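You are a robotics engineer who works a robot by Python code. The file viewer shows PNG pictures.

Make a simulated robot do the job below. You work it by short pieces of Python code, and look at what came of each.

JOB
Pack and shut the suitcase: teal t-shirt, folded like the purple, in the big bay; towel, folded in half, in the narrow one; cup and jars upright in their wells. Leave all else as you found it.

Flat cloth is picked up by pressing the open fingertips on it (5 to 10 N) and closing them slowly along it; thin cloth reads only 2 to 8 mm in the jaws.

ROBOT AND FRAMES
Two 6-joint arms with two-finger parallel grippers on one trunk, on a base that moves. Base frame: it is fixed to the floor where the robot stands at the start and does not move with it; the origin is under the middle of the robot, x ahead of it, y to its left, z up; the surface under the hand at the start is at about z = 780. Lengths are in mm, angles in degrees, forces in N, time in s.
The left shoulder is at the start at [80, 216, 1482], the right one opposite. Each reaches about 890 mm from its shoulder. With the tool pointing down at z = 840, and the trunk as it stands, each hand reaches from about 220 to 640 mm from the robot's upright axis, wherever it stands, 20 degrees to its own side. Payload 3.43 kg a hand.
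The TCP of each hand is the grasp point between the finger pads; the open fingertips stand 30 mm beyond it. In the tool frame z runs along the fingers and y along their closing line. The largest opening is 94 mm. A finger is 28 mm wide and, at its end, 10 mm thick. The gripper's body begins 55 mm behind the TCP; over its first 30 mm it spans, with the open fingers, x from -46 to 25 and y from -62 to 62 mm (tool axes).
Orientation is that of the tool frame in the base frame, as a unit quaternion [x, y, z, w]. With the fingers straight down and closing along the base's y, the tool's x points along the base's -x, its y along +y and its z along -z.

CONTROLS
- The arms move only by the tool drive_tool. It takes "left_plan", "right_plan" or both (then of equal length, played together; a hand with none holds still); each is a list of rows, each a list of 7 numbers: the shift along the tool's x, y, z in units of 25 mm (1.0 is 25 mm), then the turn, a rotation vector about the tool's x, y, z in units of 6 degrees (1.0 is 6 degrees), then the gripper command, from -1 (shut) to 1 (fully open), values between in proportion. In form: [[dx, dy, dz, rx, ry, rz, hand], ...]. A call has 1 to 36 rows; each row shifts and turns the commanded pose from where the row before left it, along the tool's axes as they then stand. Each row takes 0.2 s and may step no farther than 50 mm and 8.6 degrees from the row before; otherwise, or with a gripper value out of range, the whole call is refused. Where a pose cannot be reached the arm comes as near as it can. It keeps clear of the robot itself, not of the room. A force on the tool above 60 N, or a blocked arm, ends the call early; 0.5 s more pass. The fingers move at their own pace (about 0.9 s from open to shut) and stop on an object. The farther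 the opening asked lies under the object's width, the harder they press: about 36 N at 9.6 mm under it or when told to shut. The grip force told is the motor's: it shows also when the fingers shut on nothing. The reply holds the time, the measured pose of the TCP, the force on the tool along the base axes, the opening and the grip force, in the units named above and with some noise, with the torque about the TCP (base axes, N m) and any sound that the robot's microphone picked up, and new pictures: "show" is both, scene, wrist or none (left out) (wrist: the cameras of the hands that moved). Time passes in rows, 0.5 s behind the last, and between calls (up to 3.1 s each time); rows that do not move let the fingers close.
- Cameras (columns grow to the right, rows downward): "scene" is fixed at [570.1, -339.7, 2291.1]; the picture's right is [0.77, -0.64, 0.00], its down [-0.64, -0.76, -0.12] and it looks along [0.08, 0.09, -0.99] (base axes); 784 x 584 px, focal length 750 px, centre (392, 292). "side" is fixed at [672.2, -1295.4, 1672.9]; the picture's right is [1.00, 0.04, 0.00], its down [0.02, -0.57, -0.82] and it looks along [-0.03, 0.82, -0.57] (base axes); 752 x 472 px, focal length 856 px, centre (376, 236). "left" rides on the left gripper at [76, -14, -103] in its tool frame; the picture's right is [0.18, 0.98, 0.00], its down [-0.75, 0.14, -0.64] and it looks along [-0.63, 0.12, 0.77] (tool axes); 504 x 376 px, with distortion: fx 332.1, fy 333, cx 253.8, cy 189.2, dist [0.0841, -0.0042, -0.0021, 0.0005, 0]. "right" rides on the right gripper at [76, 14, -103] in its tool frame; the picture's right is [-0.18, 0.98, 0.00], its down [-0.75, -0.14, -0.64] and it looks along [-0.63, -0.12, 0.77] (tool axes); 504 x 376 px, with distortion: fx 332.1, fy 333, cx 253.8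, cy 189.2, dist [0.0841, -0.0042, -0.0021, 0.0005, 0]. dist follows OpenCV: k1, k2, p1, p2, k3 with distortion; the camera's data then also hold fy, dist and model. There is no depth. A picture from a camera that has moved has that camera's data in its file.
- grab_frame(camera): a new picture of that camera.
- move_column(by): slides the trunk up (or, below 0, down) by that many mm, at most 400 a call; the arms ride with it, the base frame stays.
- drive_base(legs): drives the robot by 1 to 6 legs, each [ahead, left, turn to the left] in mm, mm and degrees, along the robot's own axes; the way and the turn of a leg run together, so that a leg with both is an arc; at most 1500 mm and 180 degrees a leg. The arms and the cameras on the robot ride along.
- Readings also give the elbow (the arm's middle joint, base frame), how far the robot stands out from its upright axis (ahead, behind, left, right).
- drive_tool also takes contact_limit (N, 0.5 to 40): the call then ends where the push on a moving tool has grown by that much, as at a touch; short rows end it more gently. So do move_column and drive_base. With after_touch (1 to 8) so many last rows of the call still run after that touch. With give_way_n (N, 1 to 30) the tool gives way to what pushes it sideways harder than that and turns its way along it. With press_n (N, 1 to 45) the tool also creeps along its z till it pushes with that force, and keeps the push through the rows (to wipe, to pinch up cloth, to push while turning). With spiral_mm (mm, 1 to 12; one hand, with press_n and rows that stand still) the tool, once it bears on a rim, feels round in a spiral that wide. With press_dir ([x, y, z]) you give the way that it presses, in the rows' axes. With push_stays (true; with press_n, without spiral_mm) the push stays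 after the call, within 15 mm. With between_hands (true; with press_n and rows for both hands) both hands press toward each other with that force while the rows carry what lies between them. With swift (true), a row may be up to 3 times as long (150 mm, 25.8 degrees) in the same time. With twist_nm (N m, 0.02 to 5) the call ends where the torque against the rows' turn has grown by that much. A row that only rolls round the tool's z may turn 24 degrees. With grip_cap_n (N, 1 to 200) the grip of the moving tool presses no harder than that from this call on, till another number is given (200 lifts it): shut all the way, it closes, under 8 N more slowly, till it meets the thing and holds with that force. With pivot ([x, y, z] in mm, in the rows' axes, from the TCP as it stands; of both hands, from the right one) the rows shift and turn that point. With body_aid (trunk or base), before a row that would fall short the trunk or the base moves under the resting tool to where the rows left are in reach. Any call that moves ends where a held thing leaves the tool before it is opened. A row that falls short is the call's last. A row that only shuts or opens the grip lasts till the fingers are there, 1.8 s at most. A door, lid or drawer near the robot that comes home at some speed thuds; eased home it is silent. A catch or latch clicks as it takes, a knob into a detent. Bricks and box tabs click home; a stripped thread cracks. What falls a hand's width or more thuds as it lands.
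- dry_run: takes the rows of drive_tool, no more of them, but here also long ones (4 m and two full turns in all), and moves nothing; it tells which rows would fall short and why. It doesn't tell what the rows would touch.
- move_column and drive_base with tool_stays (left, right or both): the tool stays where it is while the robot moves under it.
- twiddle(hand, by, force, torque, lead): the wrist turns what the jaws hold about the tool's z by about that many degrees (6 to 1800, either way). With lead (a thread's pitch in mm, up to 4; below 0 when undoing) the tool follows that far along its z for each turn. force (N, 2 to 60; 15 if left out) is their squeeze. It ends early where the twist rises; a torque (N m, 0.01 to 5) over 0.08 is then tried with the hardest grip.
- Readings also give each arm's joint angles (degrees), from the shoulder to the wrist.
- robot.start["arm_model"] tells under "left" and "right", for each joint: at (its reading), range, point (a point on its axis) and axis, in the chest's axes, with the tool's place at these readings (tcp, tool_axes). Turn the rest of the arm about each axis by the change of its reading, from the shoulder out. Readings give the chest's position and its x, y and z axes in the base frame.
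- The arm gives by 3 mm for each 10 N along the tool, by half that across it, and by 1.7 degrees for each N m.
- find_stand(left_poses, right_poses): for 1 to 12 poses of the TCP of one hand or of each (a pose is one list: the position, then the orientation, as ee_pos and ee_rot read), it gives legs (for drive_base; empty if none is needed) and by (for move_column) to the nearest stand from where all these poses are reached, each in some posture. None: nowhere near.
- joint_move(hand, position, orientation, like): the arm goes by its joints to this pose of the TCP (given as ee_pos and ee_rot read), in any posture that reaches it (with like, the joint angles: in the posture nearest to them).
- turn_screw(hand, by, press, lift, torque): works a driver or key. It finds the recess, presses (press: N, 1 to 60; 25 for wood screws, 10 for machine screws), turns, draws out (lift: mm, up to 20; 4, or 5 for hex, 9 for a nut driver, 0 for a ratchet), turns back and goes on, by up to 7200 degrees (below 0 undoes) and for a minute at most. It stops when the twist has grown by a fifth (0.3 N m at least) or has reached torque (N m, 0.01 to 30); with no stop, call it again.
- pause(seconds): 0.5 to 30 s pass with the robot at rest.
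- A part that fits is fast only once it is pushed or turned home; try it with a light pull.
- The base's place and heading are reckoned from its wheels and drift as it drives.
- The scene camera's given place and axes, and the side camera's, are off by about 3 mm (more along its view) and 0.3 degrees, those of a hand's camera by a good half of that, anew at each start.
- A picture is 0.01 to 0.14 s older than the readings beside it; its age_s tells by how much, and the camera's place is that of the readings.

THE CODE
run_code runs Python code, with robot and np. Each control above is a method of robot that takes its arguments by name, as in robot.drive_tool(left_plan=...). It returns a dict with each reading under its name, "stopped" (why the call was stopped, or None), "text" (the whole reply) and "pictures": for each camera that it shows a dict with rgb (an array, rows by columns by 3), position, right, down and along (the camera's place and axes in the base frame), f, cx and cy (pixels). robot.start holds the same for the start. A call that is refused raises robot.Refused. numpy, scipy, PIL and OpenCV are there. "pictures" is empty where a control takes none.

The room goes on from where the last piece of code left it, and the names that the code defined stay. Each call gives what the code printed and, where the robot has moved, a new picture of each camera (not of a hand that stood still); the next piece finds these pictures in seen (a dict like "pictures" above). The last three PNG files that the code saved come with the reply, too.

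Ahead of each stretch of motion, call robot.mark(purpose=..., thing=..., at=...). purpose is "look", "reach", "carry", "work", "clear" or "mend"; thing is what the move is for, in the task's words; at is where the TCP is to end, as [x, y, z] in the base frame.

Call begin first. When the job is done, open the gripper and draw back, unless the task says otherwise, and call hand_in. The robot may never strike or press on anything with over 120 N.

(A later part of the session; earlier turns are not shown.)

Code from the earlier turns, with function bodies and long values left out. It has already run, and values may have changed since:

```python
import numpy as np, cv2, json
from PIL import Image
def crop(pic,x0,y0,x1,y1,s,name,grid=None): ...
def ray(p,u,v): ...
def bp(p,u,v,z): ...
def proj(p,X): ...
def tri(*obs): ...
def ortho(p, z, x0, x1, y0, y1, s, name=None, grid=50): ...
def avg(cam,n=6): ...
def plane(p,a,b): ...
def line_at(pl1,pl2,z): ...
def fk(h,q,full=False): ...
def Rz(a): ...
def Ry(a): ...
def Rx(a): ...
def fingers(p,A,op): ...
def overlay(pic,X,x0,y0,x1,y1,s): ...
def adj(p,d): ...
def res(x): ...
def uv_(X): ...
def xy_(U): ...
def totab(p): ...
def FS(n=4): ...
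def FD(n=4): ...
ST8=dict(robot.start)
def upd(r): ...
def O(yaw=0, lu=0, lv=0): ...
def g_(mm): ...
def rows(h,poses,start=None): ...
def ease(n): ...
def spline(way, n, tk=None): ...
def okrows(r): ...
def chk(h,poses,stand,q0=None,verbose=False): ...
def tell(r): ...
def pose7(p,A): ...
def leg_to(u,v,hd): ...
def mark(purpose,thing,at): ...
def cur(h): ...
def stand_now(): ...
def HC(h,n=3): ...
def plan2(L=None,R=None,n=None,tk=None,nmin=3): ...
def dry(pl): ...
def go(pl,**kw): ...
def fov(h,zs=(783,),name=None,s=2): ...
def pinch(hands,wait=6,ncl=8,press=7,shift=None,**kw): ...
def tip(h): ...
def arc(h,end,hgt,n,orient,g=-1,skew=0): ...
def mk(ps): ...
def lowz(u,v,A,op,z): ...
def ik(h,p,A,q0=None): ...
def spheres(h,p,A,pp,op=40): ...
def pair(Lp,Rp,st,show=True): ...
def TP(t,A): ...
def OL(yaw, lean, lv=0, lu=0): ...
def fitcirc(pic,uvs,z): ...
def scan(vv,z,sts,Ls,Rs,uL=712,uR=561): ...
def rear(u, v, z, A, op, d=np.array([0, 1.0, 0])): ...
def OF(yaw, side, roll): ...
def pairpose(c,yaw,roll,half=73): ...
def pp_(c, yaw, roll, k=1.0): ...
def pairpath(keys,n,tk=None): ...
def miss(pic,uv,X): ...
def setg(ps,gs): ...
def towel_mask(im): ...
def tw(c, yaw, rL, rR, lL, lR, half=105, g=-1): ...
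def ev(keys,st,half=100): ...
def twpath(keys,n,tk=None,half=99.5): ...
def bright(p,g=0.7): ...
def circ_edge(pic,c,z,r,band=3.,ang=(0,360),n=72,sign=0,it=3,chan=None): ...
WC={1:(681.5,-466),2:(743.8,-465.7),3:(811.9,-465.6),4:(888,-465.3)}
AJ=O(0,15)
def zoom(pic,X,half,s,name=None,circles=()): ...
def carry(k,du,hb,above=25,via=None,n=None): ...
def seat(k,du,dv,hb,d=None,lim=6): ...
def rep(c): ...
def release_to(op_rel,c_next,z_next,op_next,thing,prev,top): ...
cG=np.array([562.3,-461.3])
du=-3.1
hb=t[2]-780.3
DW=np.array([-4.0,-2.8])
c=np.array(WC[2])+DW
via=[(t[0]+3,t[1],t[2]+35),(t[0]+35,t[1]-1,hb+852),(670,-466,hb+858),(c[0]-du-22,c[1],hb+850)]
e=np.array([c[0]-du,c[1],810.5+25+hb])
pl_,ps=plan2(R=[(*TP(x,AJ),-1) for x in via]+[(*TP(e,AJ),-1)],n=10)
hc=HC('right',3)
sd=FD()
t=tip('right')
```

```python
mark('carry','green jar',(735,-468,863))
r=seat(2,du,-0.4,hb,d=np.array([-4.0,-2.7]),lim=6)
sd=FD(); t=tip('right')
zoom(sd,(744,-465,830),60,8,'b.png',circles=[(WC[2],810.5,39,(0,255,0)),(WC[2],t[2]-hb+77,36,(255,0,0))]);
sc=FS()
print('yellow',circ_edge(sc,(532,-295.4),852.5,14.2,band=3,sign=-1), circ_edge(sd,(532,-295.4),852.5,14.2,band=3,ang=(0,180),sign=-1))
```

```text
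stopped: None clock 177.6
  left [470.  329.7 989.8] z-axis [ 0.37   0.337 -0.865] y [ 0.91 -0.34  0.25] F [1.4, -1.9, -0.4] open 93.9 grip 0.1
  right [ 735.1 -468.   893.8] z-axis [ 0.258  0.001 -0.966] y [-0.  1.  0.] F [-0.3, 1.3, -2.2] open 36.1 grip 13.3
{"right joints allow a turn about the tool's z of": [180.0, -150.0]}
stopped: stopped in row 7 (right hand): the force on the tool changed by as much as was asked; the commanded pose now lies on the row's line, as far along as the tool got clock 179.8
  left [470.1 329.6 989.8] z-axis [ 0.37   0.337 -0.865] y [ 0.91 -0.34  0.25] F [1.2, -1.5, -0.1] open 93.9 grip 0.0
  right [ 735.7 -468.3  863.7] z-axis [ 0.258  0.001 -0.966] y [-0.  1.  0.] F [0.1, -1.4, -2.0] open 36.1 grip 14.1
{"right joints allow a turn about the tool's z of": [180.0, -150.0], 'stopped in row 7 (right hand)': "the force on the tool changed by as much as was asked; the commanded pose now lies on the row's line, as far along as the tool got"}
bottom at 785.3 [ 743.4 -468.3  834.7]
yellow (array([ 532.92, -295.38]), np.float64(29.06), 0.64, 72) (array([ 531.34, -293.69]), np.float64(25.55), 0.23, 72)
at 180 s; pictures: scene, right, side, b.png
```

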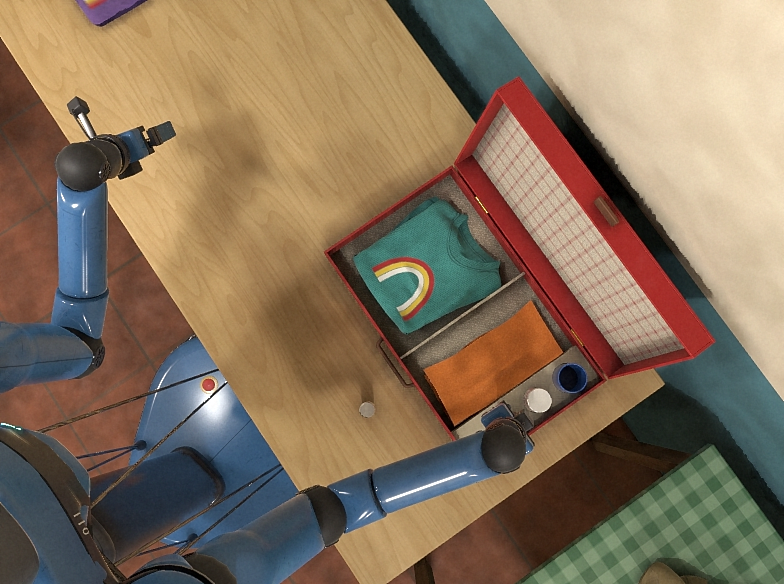

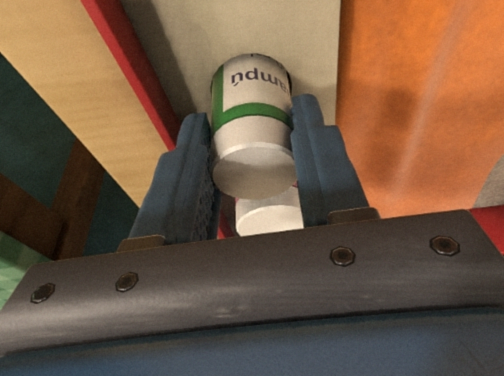

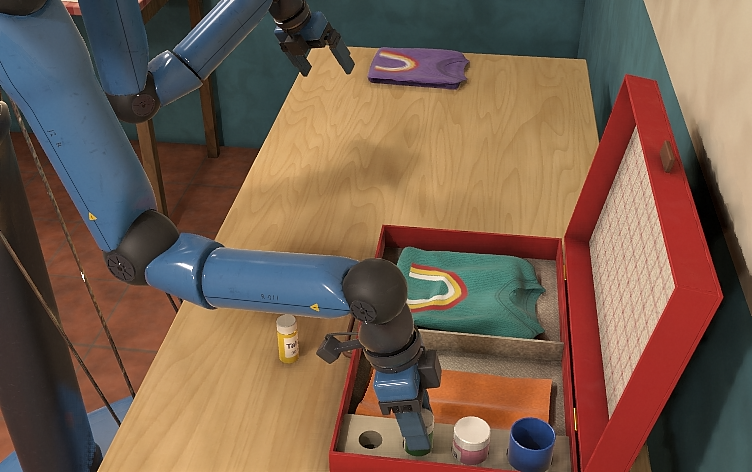

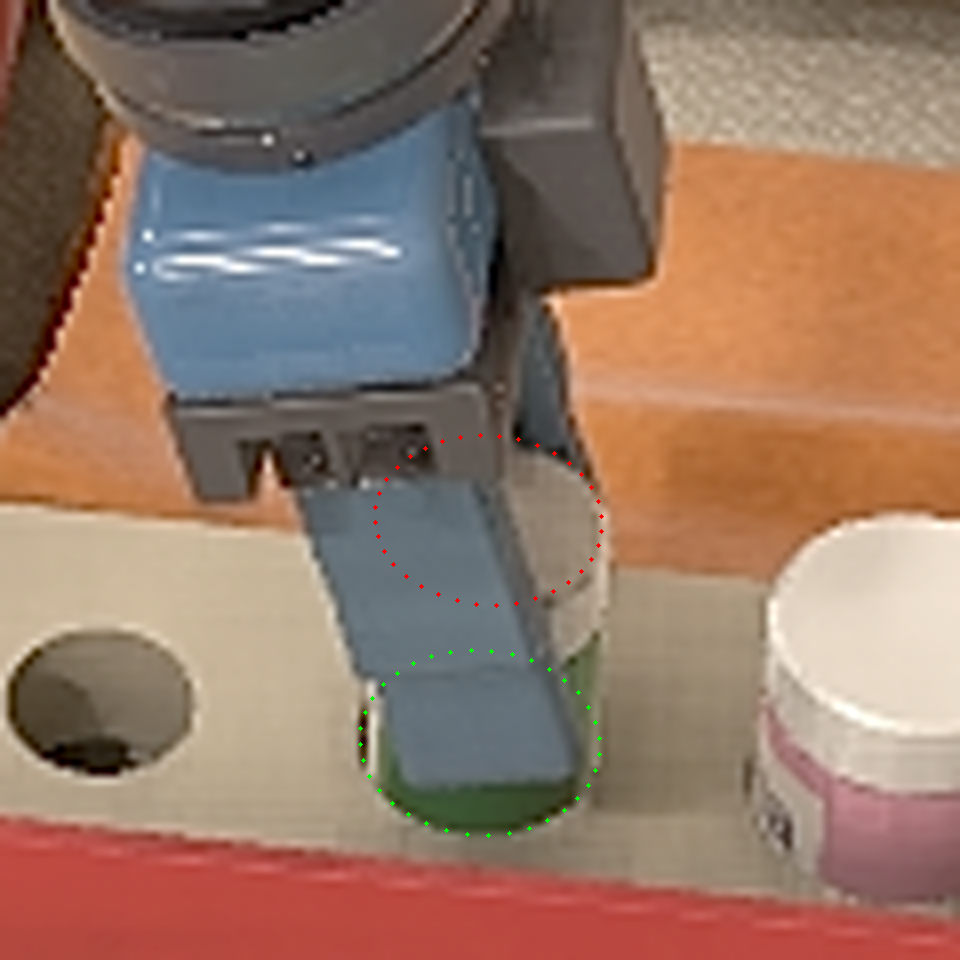

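```python
cY=rep((532,-295.4)); print(cY)
release_to(48,cY,874,48,'yellow jar','green jar',862)
hc=HC('right',3); print(tip('right'))
for z in (851.5,852.5): print(z,circ_edge(hc,cY,z,14.2,band=3,ang=(-100,100),sign=-1))
zoom(hc,(*cY,840),130,4,'a.png',circles=[(cY,852.5,28.5,(255,0,0)),(cY,780.5,28.5,(0,255,0))]);
sd=FD();zoom(sd,(790,-465,830),80,6,'b.png',circles=[(WC[2],810.5,39,(0,255,0)),(WC[2],861.5,36,(255,0,0))]);
```

```text
[ 529.33216 -296.2615 ]
stopped: None clock 180.6
  left [469.9 329.8 989.8] z-axis [ 0.37   0.337 -0.865] y [ 0.91 -0.34  0.25] F [1.0, -1.7, -0.2] open 93.9 grip 0.1
  right [ 735.2 -468.9  863.7] z-axis [ 0.258  0.001 -0.966] y [-0.  1.  0.] F [0.2, -0.5, -1.7] open 48.3 grip 0.1
{'left_mean force': [1.1, -1.65, -0.1], 'right_mean force': [0.16, -0.83, -1.89], "right joints allow a turn about the tool's z of": [180.0, -150.0]}
14 rows; dry: every row is in reach
stopped: None clock 183.7
  left [469.7 329.8 989.9] z-axis [ 0.37   0.337 -0.865] y [ 0.91 -0.34  0.25] F [1.2, -1.6, 0.0] open 93.9 grip 0.0
  right [ 524.1 -295.2  902.6] z-axis [ 0.258 -0.001 -0.966] y [-0.  1. -0.] F [2.2, -2.1, -1.0] open 48.3 grip 0.0
{"right joints allow a turn about the tool's z of": [150.0, -180.0]}
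[ 531.85298767 -295.24067998  873.61759839]
851.5 (array([ 530.44, -296.95]), np.float64(27.42), 0.17, 72)
852.5 (array([ 529.59, -296.84]), np.float64(27.25), 0.16, 72)
at 184 s; pictures: scene, right, side, a.png, b.png
```

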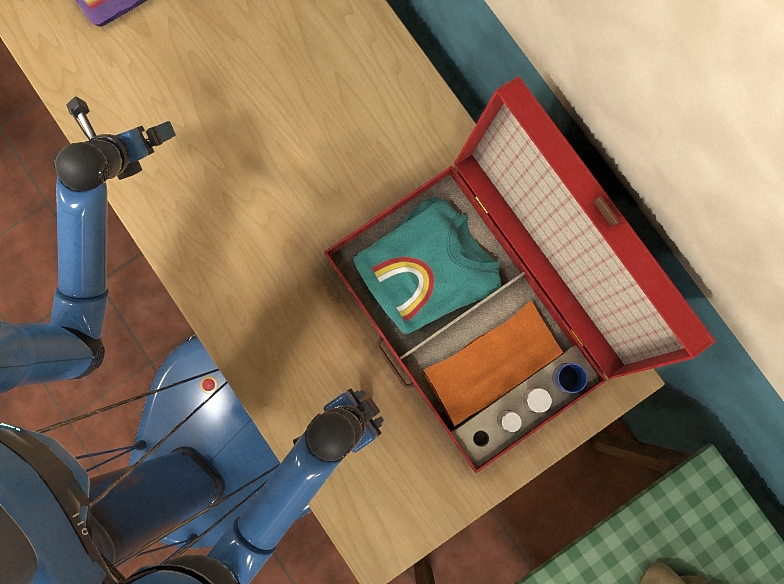

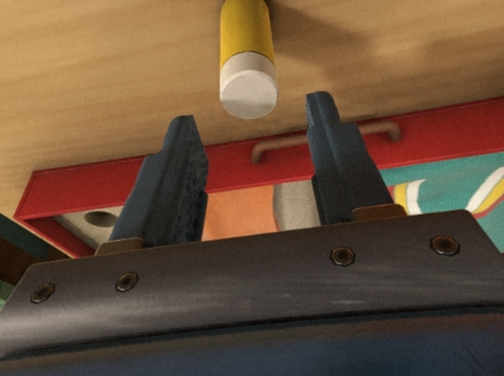

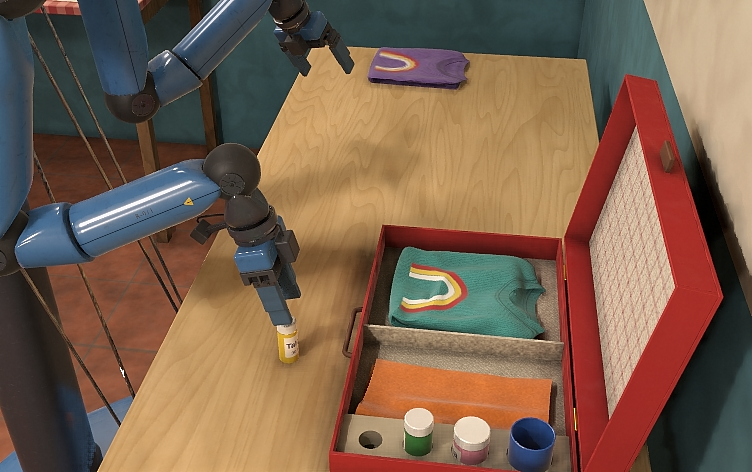

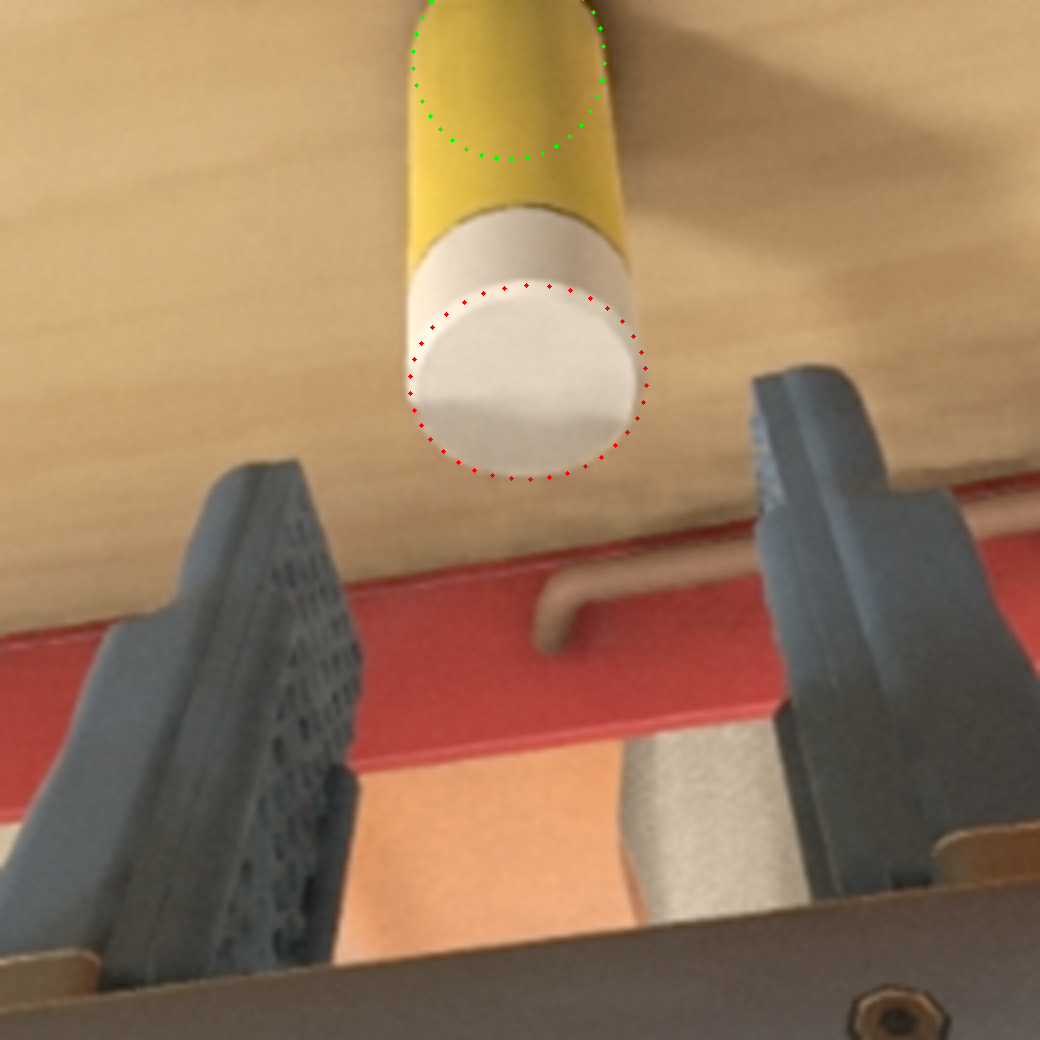

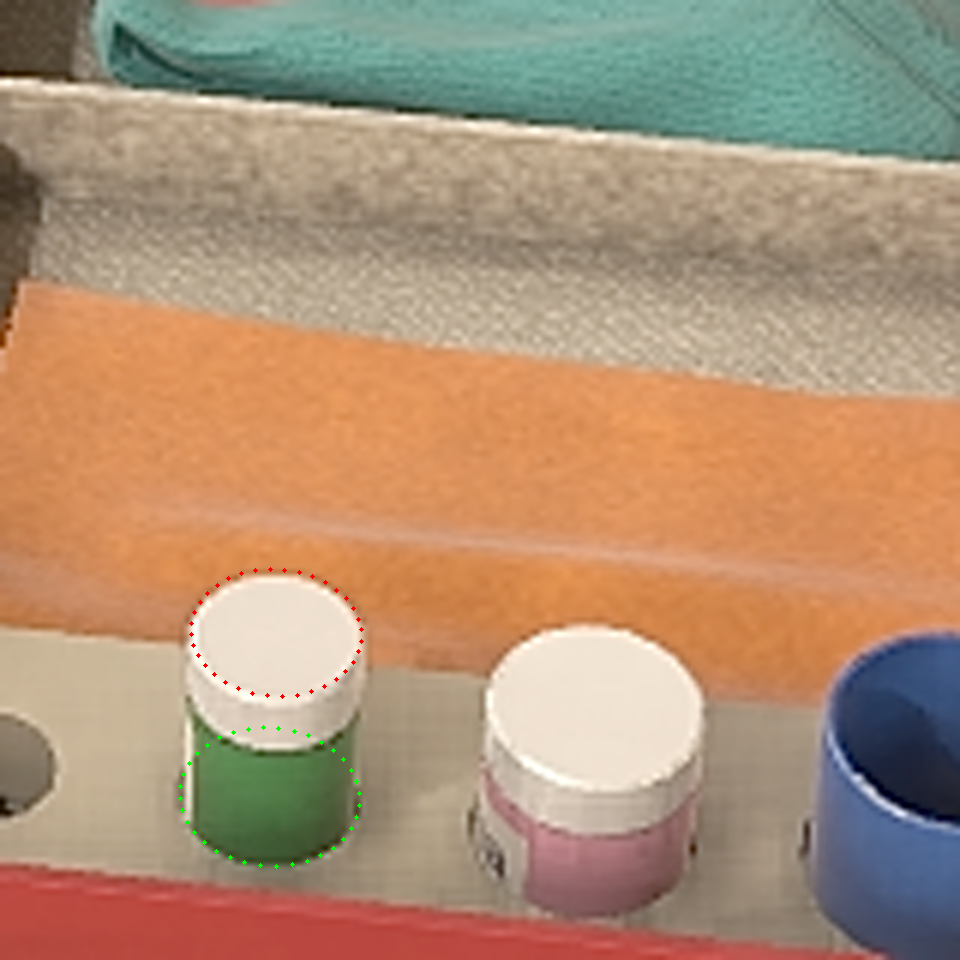

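```python
cY=np.array([529.3,-296.7])
mark('reach','yellow jar',(524,-297,857))
pl_,ps=plan2(R=[(*TP((532.3,-296.7,856),AJ),g_(48)),(*TP((532.3,-296.7,828),AJ),g_(44))],nmin=5)
go(pl_)
print(tip('right'))
r=go({'right_plan':[[0,0,0,0,0,0,-1]]},grip_cap_n=16)
hc=HC('right',3); t=tip('right'); print(t)
for z in (851.5,852.5): print(z,circ_edge(hc,cY,z,14,band=2.5,ang=(-70,70),sign=-1))
print(circ_edge(hc,cY,780.5,14,band=2.5,ang=(100,260),sign=0))
zoom(hc,(*cY,830),140,4,'a.png',circles=[(cY,852.5,28.5,(255,0,0)),(cY,780.5,28,(0,255,0))]);
```

```text
stopped: None clock 185.0
  left [469.8 329.8 989.9] z-axis [ 0.37   0.337 -0.865] y [ 0.91 -0.34  0.25] F [1.3, -1.6, 0.0] open 93.9 grip 0.0
  right [ 525.6 -296.8  857.1] z-axis [ 0.256 -0.001 -0.967] y [-0.  1. -0.] F [0.2, -0.5, -2.2] open 45.2 grip 0.1
{"right joints allow a turn about the tool's z of": [150.0, -180.0]}
[ 533.25523116 -296.80865066  828.10230809]
stopped: None clock 187.2
  left [469.7 329.8 990. ] z-axis [ 0.372  0.336 -0.865] y [ 0.9  -0.34  0.26] F [1.1, -1.6, -0.1] open 93.9 grip 0.1
  right [ 525.4 -296.1  857.3] z-axis [ 0.258 -0.001 -0.966] y [-0.  1. -0.] F [0.9, -2.0, 0.5] open 28.1 grip 13.9
{'left_mean force': [1.17, -1.58, -0.08], 'right_mean force': [-0.16, -1.42, -1.53], "right joints allow a turn about the tool's z of": [150.0, -180.0]}
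[ 533.14484345 -296.1188079   828.31759839]
851.5 (array([ 529.73, -297.02]), np.float64(27.99), 0.09, 72)
852.5 (array([ 528.6, -296.8]), np.float64(27.49), 0.08, 72)
(array([ 529.9 , -296.97]), np.float64(29.27), 0.08, 72)
at 187 s; pictures: scene, right, side, a.png
```

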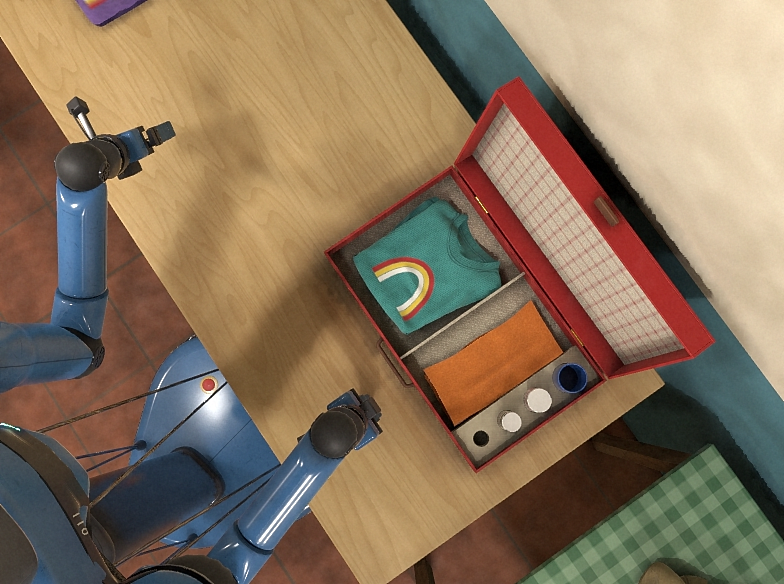

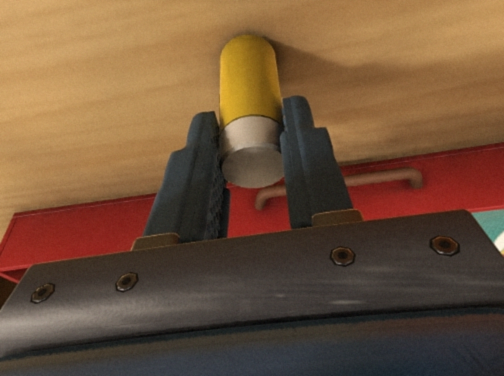

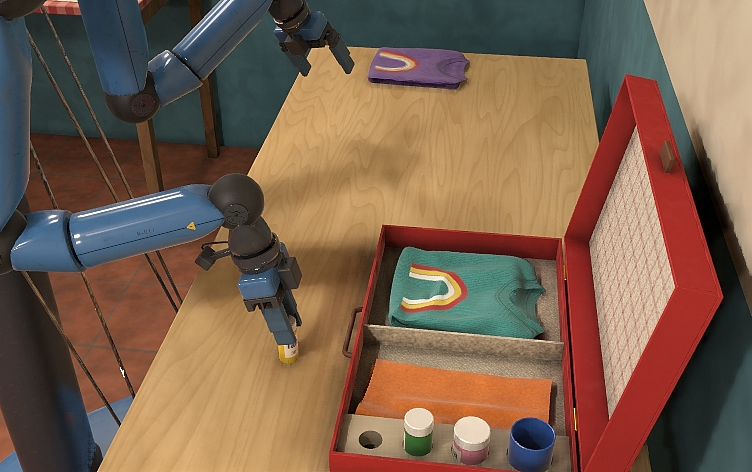

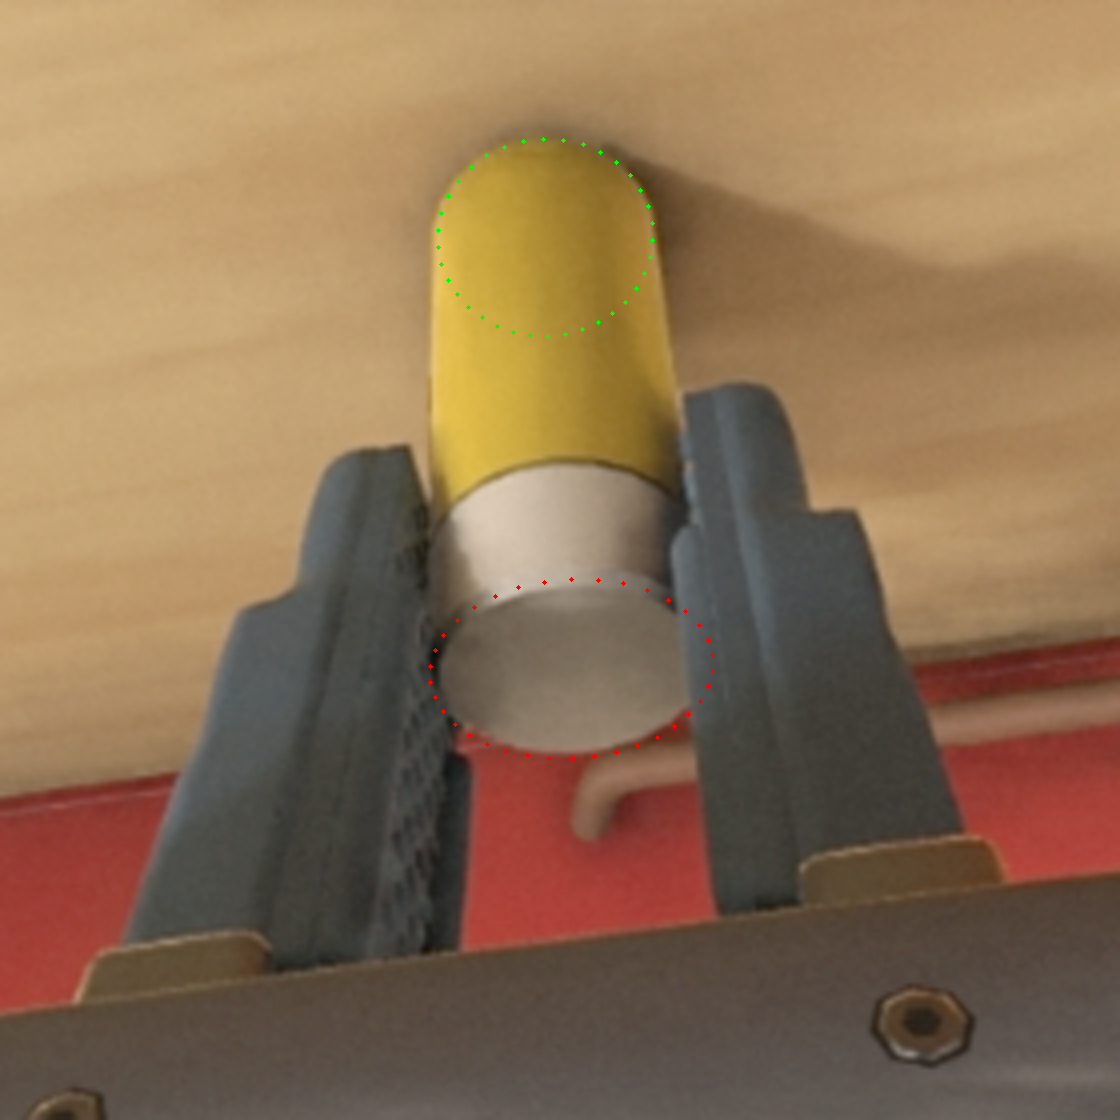

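```python
du=529.5-t[0]; dv=-0.6; hb=t[2]-780.3; DW=np.array([-3.8,-2.2]); c=np.array(WC[1])+DW
via=[(t[0]+3,t[1]-4,t[2]+33),(t[0]+36,t[1]-50,hb+848),(625,-420,hb+858),(c[0]-du-16,c[1]+10,hb+851)]
e=np.array([c[0]-du,c[1],810.5+25+hb])
pl_,ps=plan2(R=[(*TP(x,AJ),-1) for x in via]+[(*TP(e,AJ),-1)],n=11)
for p,A,g in ps['right']:
    x=p+30*A[:,2]; print(np.array([x[0]+du,x[1],x[2]-hb]).round(1))
mark('carry','yellow jar',(674,-468,862))
carry(1,du,hb,above=25,via=via,n=11)
hc=HC('right',3); sd=FD(); t=tip('right'); print(t, 'jar',t[0]+du,t[1]+dv)
print('well',c,circ_edge(hc,c,810.5,15.5,band=2.5,ang=(90,270),sign=1))
ortho(hc,810.5,640,740,-520,-410,7,'a.png',grid=10)
zoom(sd,(682,-465,840),60,8,'b.png',circles=[(WC[1],810.5,31,(0,255,0)),(WC[1],t[2]-hb,28,(255,0,0)),(WC[1],t[2]-hb+72,28,(255,0,0))]);
```

```text
[ 530.1 -296.9  794.6]
[ 532.4 -300.   812.9]
[ 541.3 -312.4  830.2]
[ 558.8 -336.9  844.9]
[ 576.8 -361.9  851.5]
[ 596.1 -388.7  855.9]
[ 616.3 -414.2  857.9]
[ 636.8 -436.3  856.8]
[ 655.8 -453.6  852.8]
[ 669.4 -463.5  845.4]
[ 677.7 -468.2  835.5]
11 rows; dry: every row is in reach
stopped: None clock 189.9
  left [470.  329.7 989.8] z-axis [ 0.37   0.337 -0.865] y [ 0.91 -0.34  0.25] F [1.2, -1.6, 0.0] open 93.9 grip 0.1
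  right [ 673.3 -468.5  911.2] z-axis [ 0.256  0.001 -0.967] y [-0.  1.  0.] F [-1.1, 0.2, -2.1] open 28.1 grip 14.0
{"right joints allow a turn about the tool's z of": [180.0, -150.0]}
[ 681.00515823 -468.44943056  882.19955847] jar 677.360314772874 -469.0494305581799
well [ 677.7 -468.2] (array([ 678.19, -467.98]), np.float64(31.31), 0.07, 72)
at 190 s; pictures: scene, right, side, a.png, b.png
```

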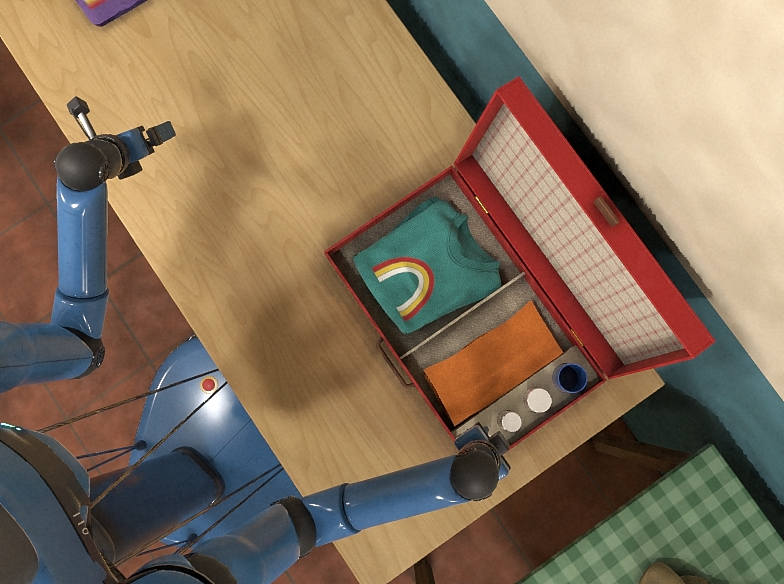

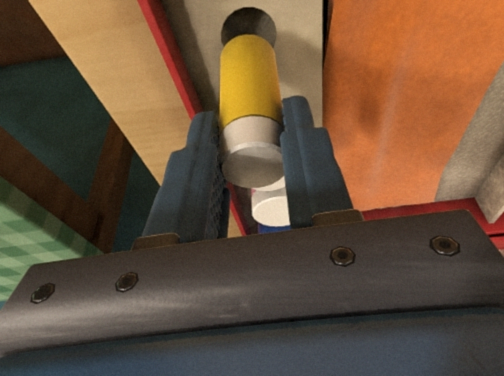

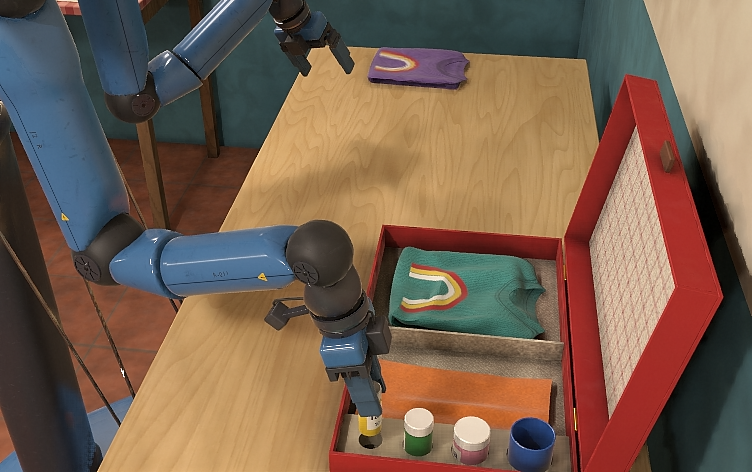

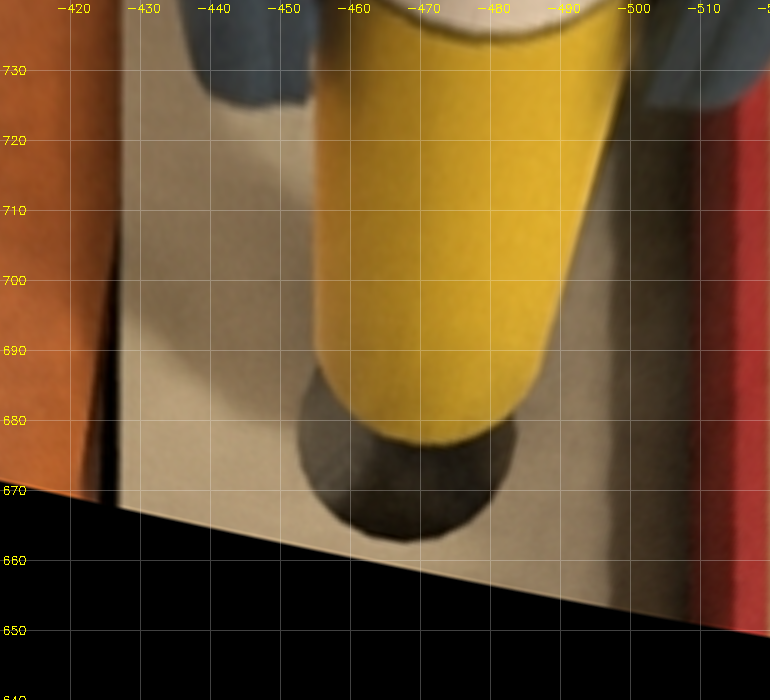

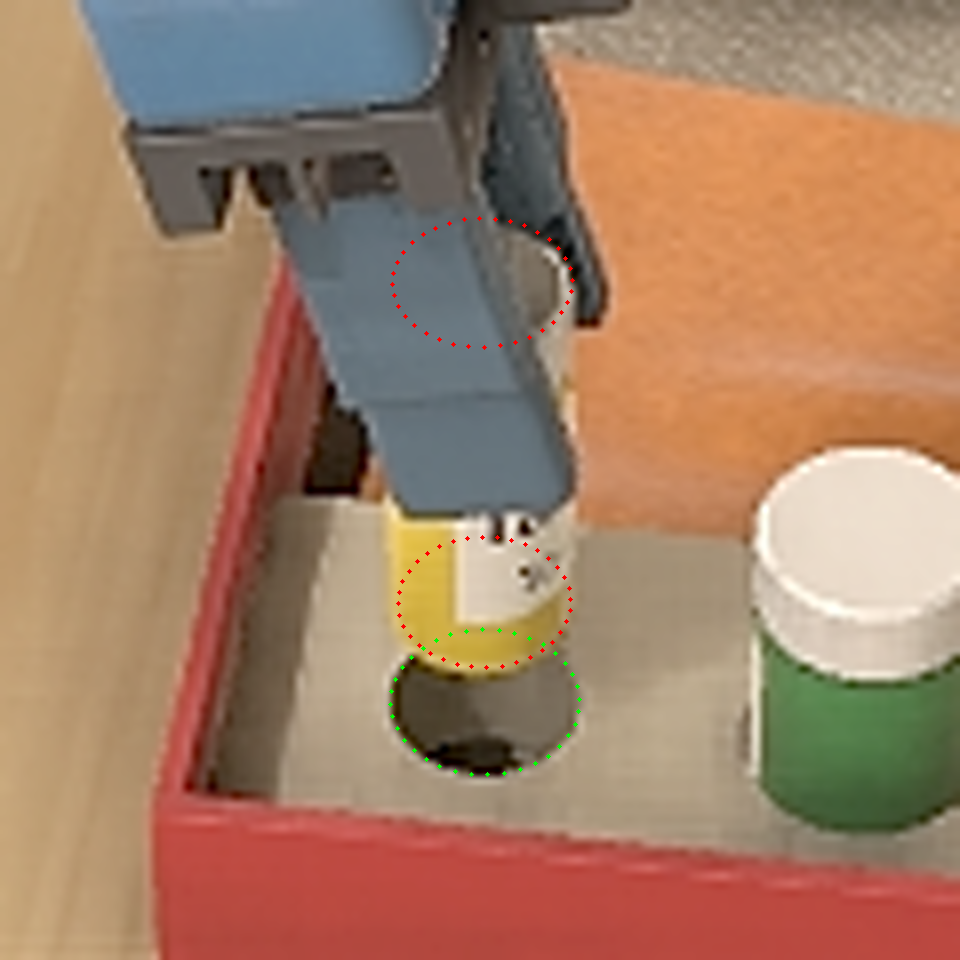

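```python
mark('carry','yellow jar',(674,-467,862))
r=seat(1,du,dv,hb,d=np.array([-3.6,-2.0]),lim=6)
sd=FD(); t=tip('right')
zoom(sd,(682,-465,830),60,8,'b.png',circles=[(WC[1],810.5,31,(0,255,0)),(WC[1],t[2]-hb+72,28,(255,0,0))]);
sc=FS()
zoom(sd,(1022,-251,1140),40,12,'a.png');
zoom(sc,(1022,-251,1140),40,12,'c.png');
```

```text
stopped: None clock 191.0
  left [469.8 329.8 989.9] z-axis [ 0.37   0.337 -0.865] y [ 0.91 -0.34  0.25] F [1.2, -1.5, 0.0] open 93.9 grip 0.0
  right [ 673.3 -468.1  893. ] z-axis [ 0.262  0.    -0.965] y [0. 1. 0.] F [0.9, -0.9, -0.5] open 28.1 grip 13.8
{"right joints allow a turn about the tool's z of": [180.0, -150.0]}
stopped: None clock 192.8
  left [469.1 330.1 989.9] z-axis [ 0.372  0.336 -0.865] y [ 0.9  -0.34  0.26] F [1.2, -1.7, -0.4] open 93.9 grip 0.1
  right [ 673.8 -467.   862.2] z-axis [ 0.264 -0.004 -0.965] y [ 0.01  1.   -0.  ] F [0.1, -1.0, 4.4] open 28.1 grip 14.1
{"right joints allow a turn about the tool's z of": [180.0, -150.0]}
bottom at 785.2 [ 681.7 -467.1  833.3]
at 193 s; pictures: scene, right, side, b.png, a.png, c.png
```

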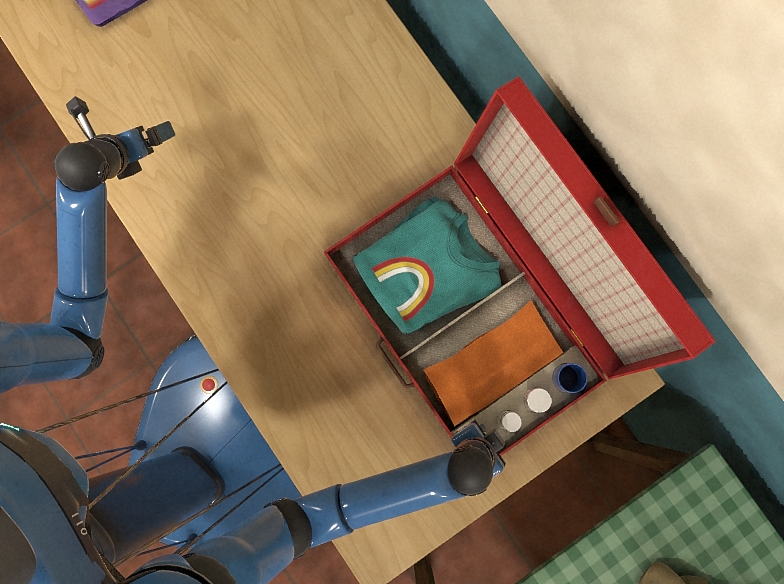

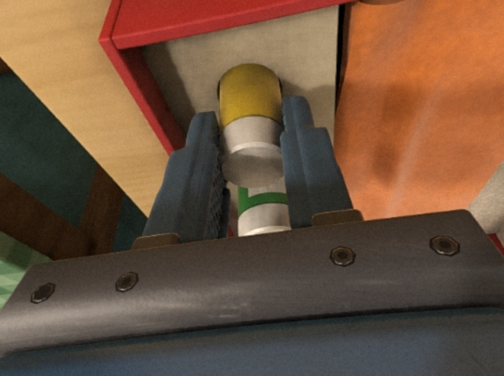

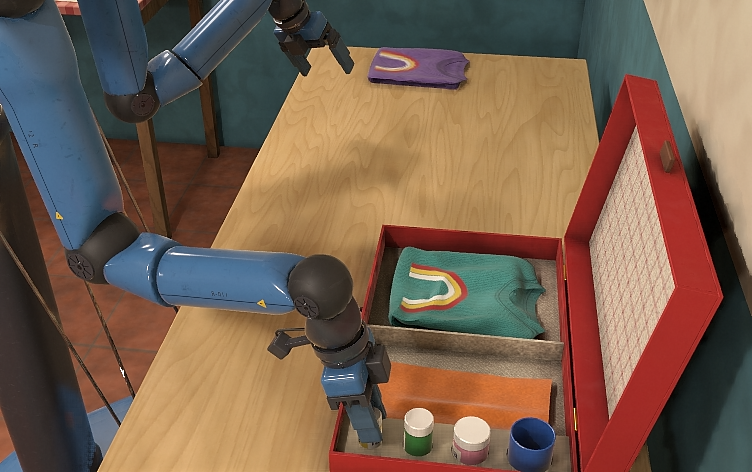

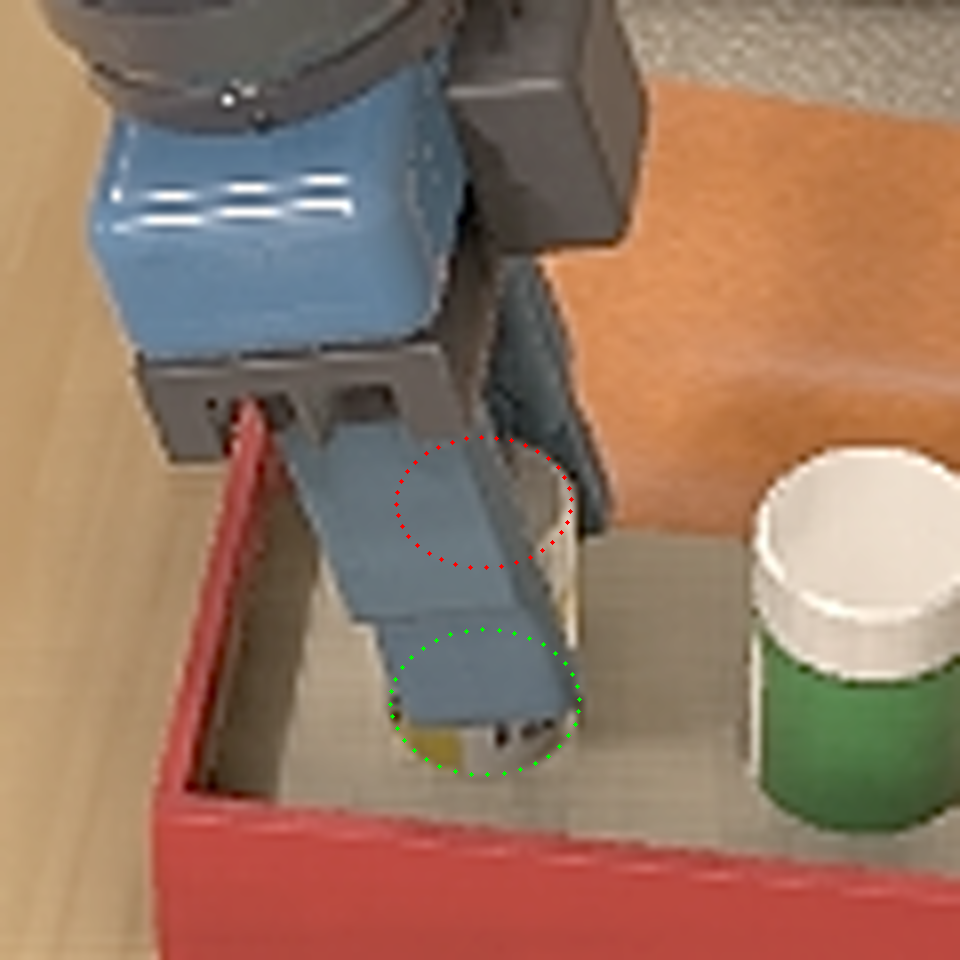

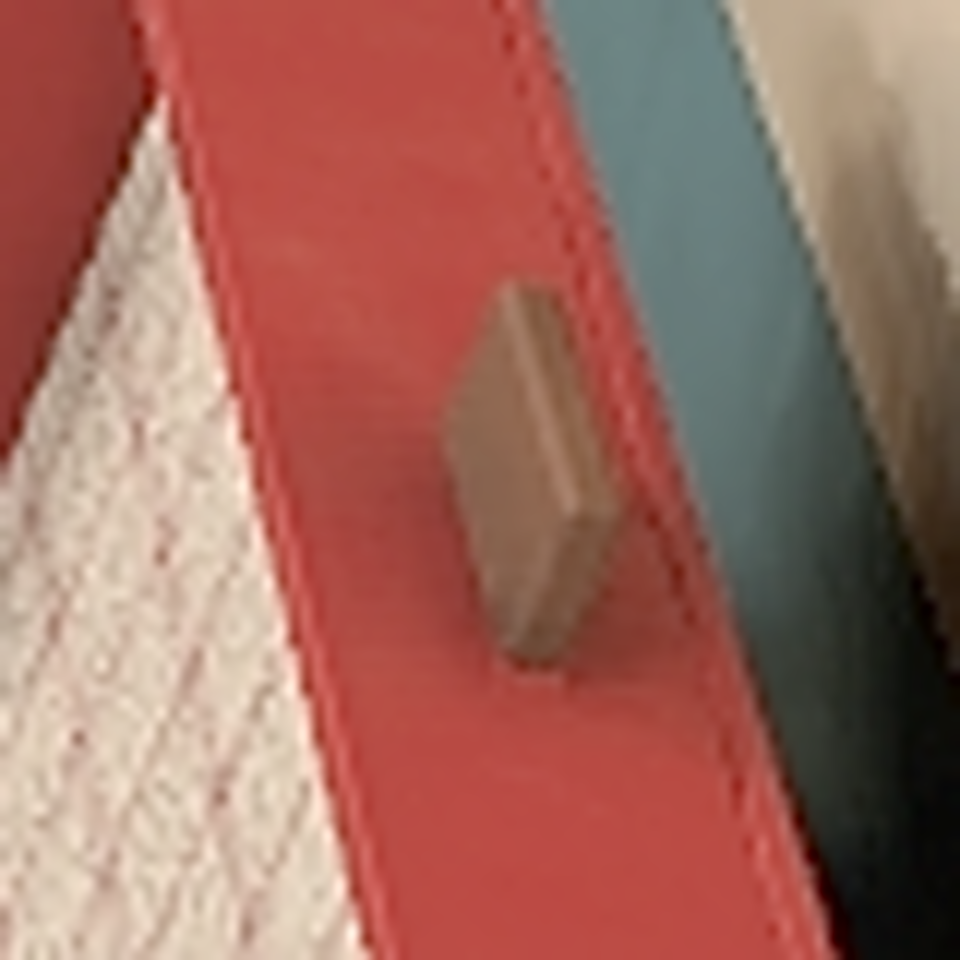

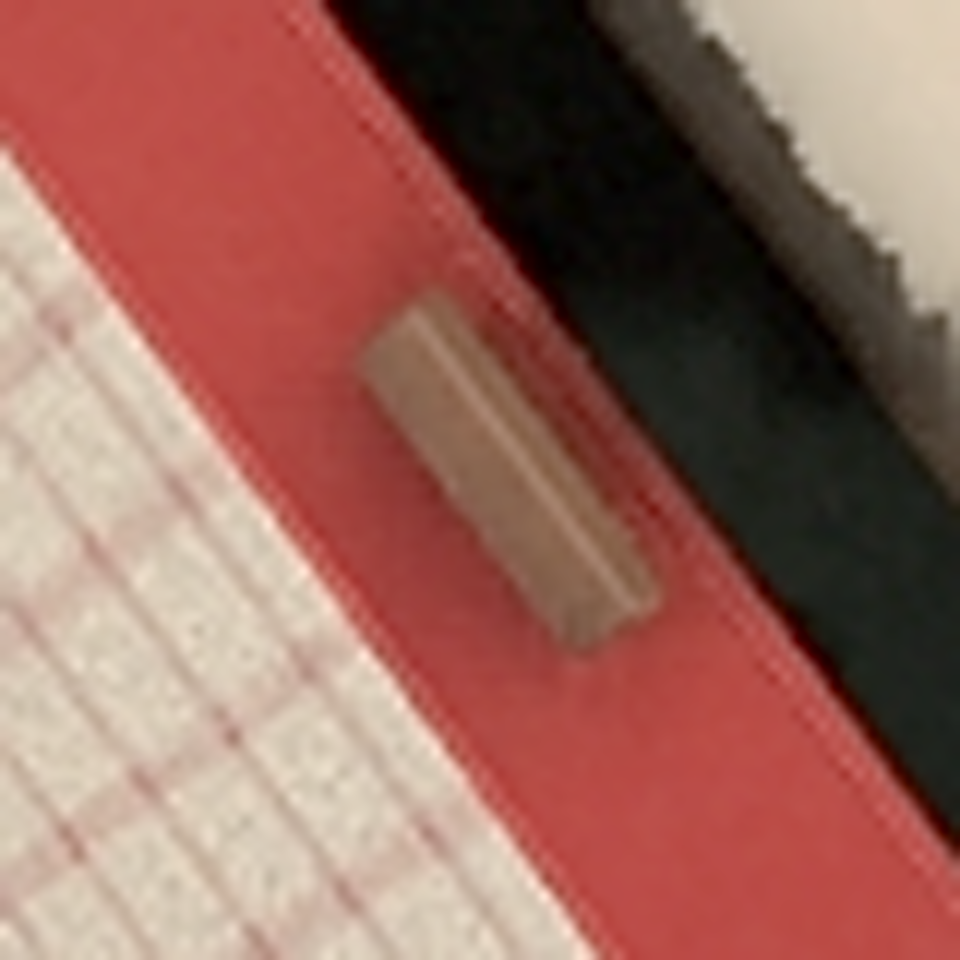

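```python
def unz(pic,X,half,s,q):
    c=proj(pic,X); x0=int(np.clip(c[0]-half,0,pic['rgb'].shape[1]-2*half));y0=int(np.clip(c[1]-half,0,pic['rgb'].shape[0]-2*half))
    return np.array([x0+q[0]/s-.5,y0+q[1]/s-.5])
def grid_z(pts,half=16,s=10):
    a=[np.hstack([zoom(p,X,half,s) for X in pts]) for p in (sc,sd)]
    return np.vstack(a)
P1=[(946,-92,831),(946,-412,831),(634,6,830),(636,-512,830)]
Image.fromarray(grid_z(P1)).save('a.png')
P2=[(1002,6,1136),(1002,-512,1136),(1048,6,1127),(1048,-512,1127)]
Image.fromarray(grid_z(P2)).save('b.png')
```

```text
at 193 s; pictures: a.png, b.png
```

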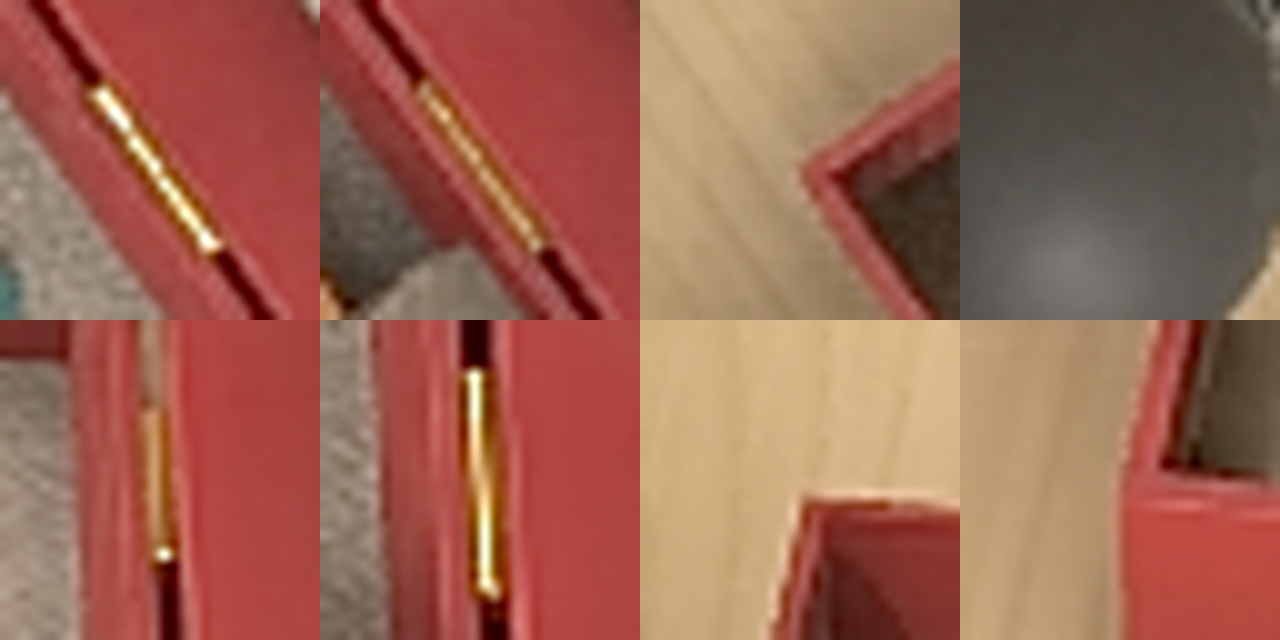

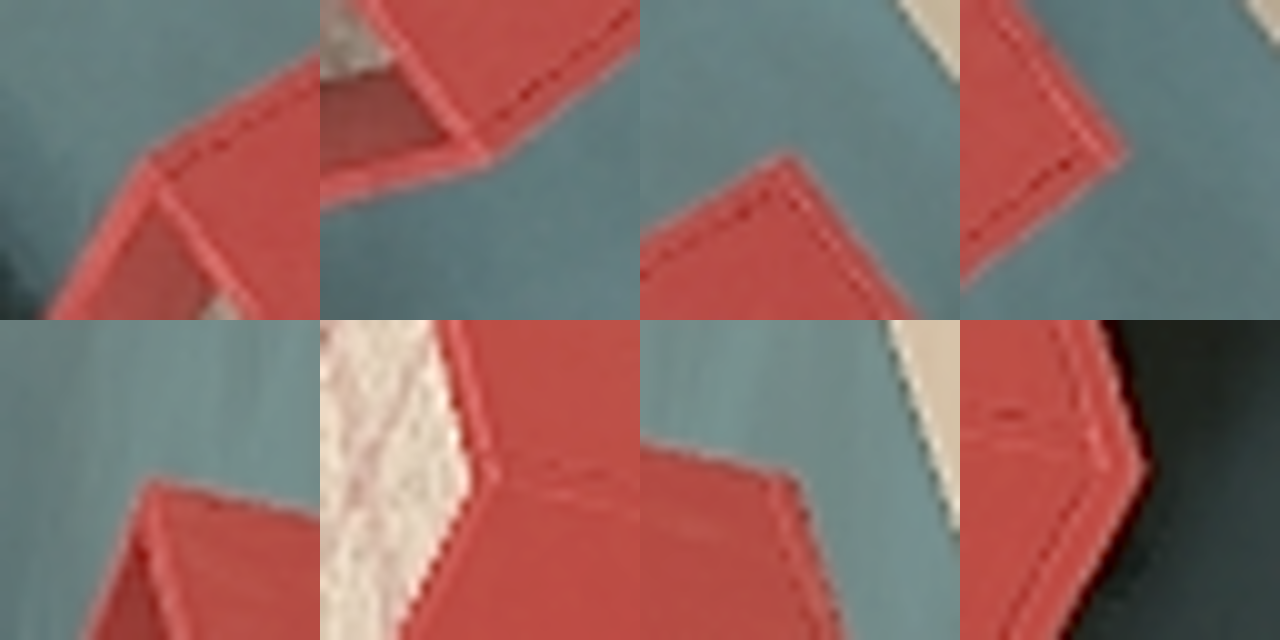

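```python
def T2(X,half,s,qa,qb): return tri((sc,*unz(sc,X,half,s,qa)),(sd,*unz(sd,X,half,s,qb)))
print('hinge L', T2(P1[0],16,10,(100,88),(152,85)),T2(P1[0],16,10,(215,250),(167,238)))
print('hinge R', T2(P1[1],16,10,(103,85),(156,50)),T2(P1[1],16,10,(221,250),(171,275)))
print('front-left corner',T2(P1[2],16,10,(158,172),(162,174)))
print('front-right corner',bp(sd,*unz(sd,P1[3],16,10,(162,180)),830))
print('lid rim corners',T2(P2[0],16,10,(143,157),(146,159)),T2(P2[1],16,10,(171,165),(173,158)))
print('lid top corners',T2(P2[2],16,10,(151,148),(155,152)),T2(P2[3],16,10,(172,154),(190,146)))
X=(1022,-251,1140)
for nm,qa,qb in (('tFL',(405,312),(505,283)),('tBL',(440,283),(555,286)),('tFR',(628,617),(572,515)),('tBR',(664,590),(622,512)),('bFL',(355,358),(440,425)),('bFR',(578,660),(503,665))):
    print(nm,T2(X,40,12,qa,qb))
print(ST8['chest position'],ST8['trunk travel left (down, up)'],ST8['right_joint angles'],stand_now())
```

```text
hinge L (array([943.6, -71.5, 832.5]), [0.6, 0.6]) (array([ 944.2, -111. ,  831.3]), [0.1, 0.1])
hinge R (array([ 945.5, -391.8,  831.4]), [0.1, 0.1]) (array([ 945.7, -430.7,  830.4]), [0.2, 0.2])
front-left corner (array([632.4,   6.7, 829.7]), [0.5, 0.5])
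front-right corner [ 635.88433255 -513.77330937  830.        ]
lid rim corners (array([ 999.9,    9.7, 1135.7]), [0.3, 0.3]) (array([1002.3, -510.8, 1136.4]), [0.1, 0.1])
lid top corners (array([1046.3,    9.9, 1128.3]), [0.3, 0.3]) (array([1049.2, -510.6, 1128.8]), [0.1, 0.1])
tFL (array([1023.9, -225.7, 1151. ]), [0.2, 0.2])
tBL (array([1029.5, -225.1, 1150.9]), [0.2, 0.2])
tFR (array([1024.2, -274.3, 1150.5]), [0.3, 0.3])
tBR (array([1029.5, -274. , 1151.2]), [0.1, 0.1])
bFL (array([1020.7, -226.1, 1134. ]), [0.2, 0.2])
bFR (array([1021.2, -275. , 1133.2]), [0.3, 0.3])
[123.3, -183.7, 1382.5] [-714.0, 126.0] [27.8, 3.5, 0.0, 99.7, 4.2, -88.5, -15.8] (137.63751710351553, -163.79130183635925, 11.298621242608306, 1382.5)
at 193 s; pictures: none, as the robot has not moved
```

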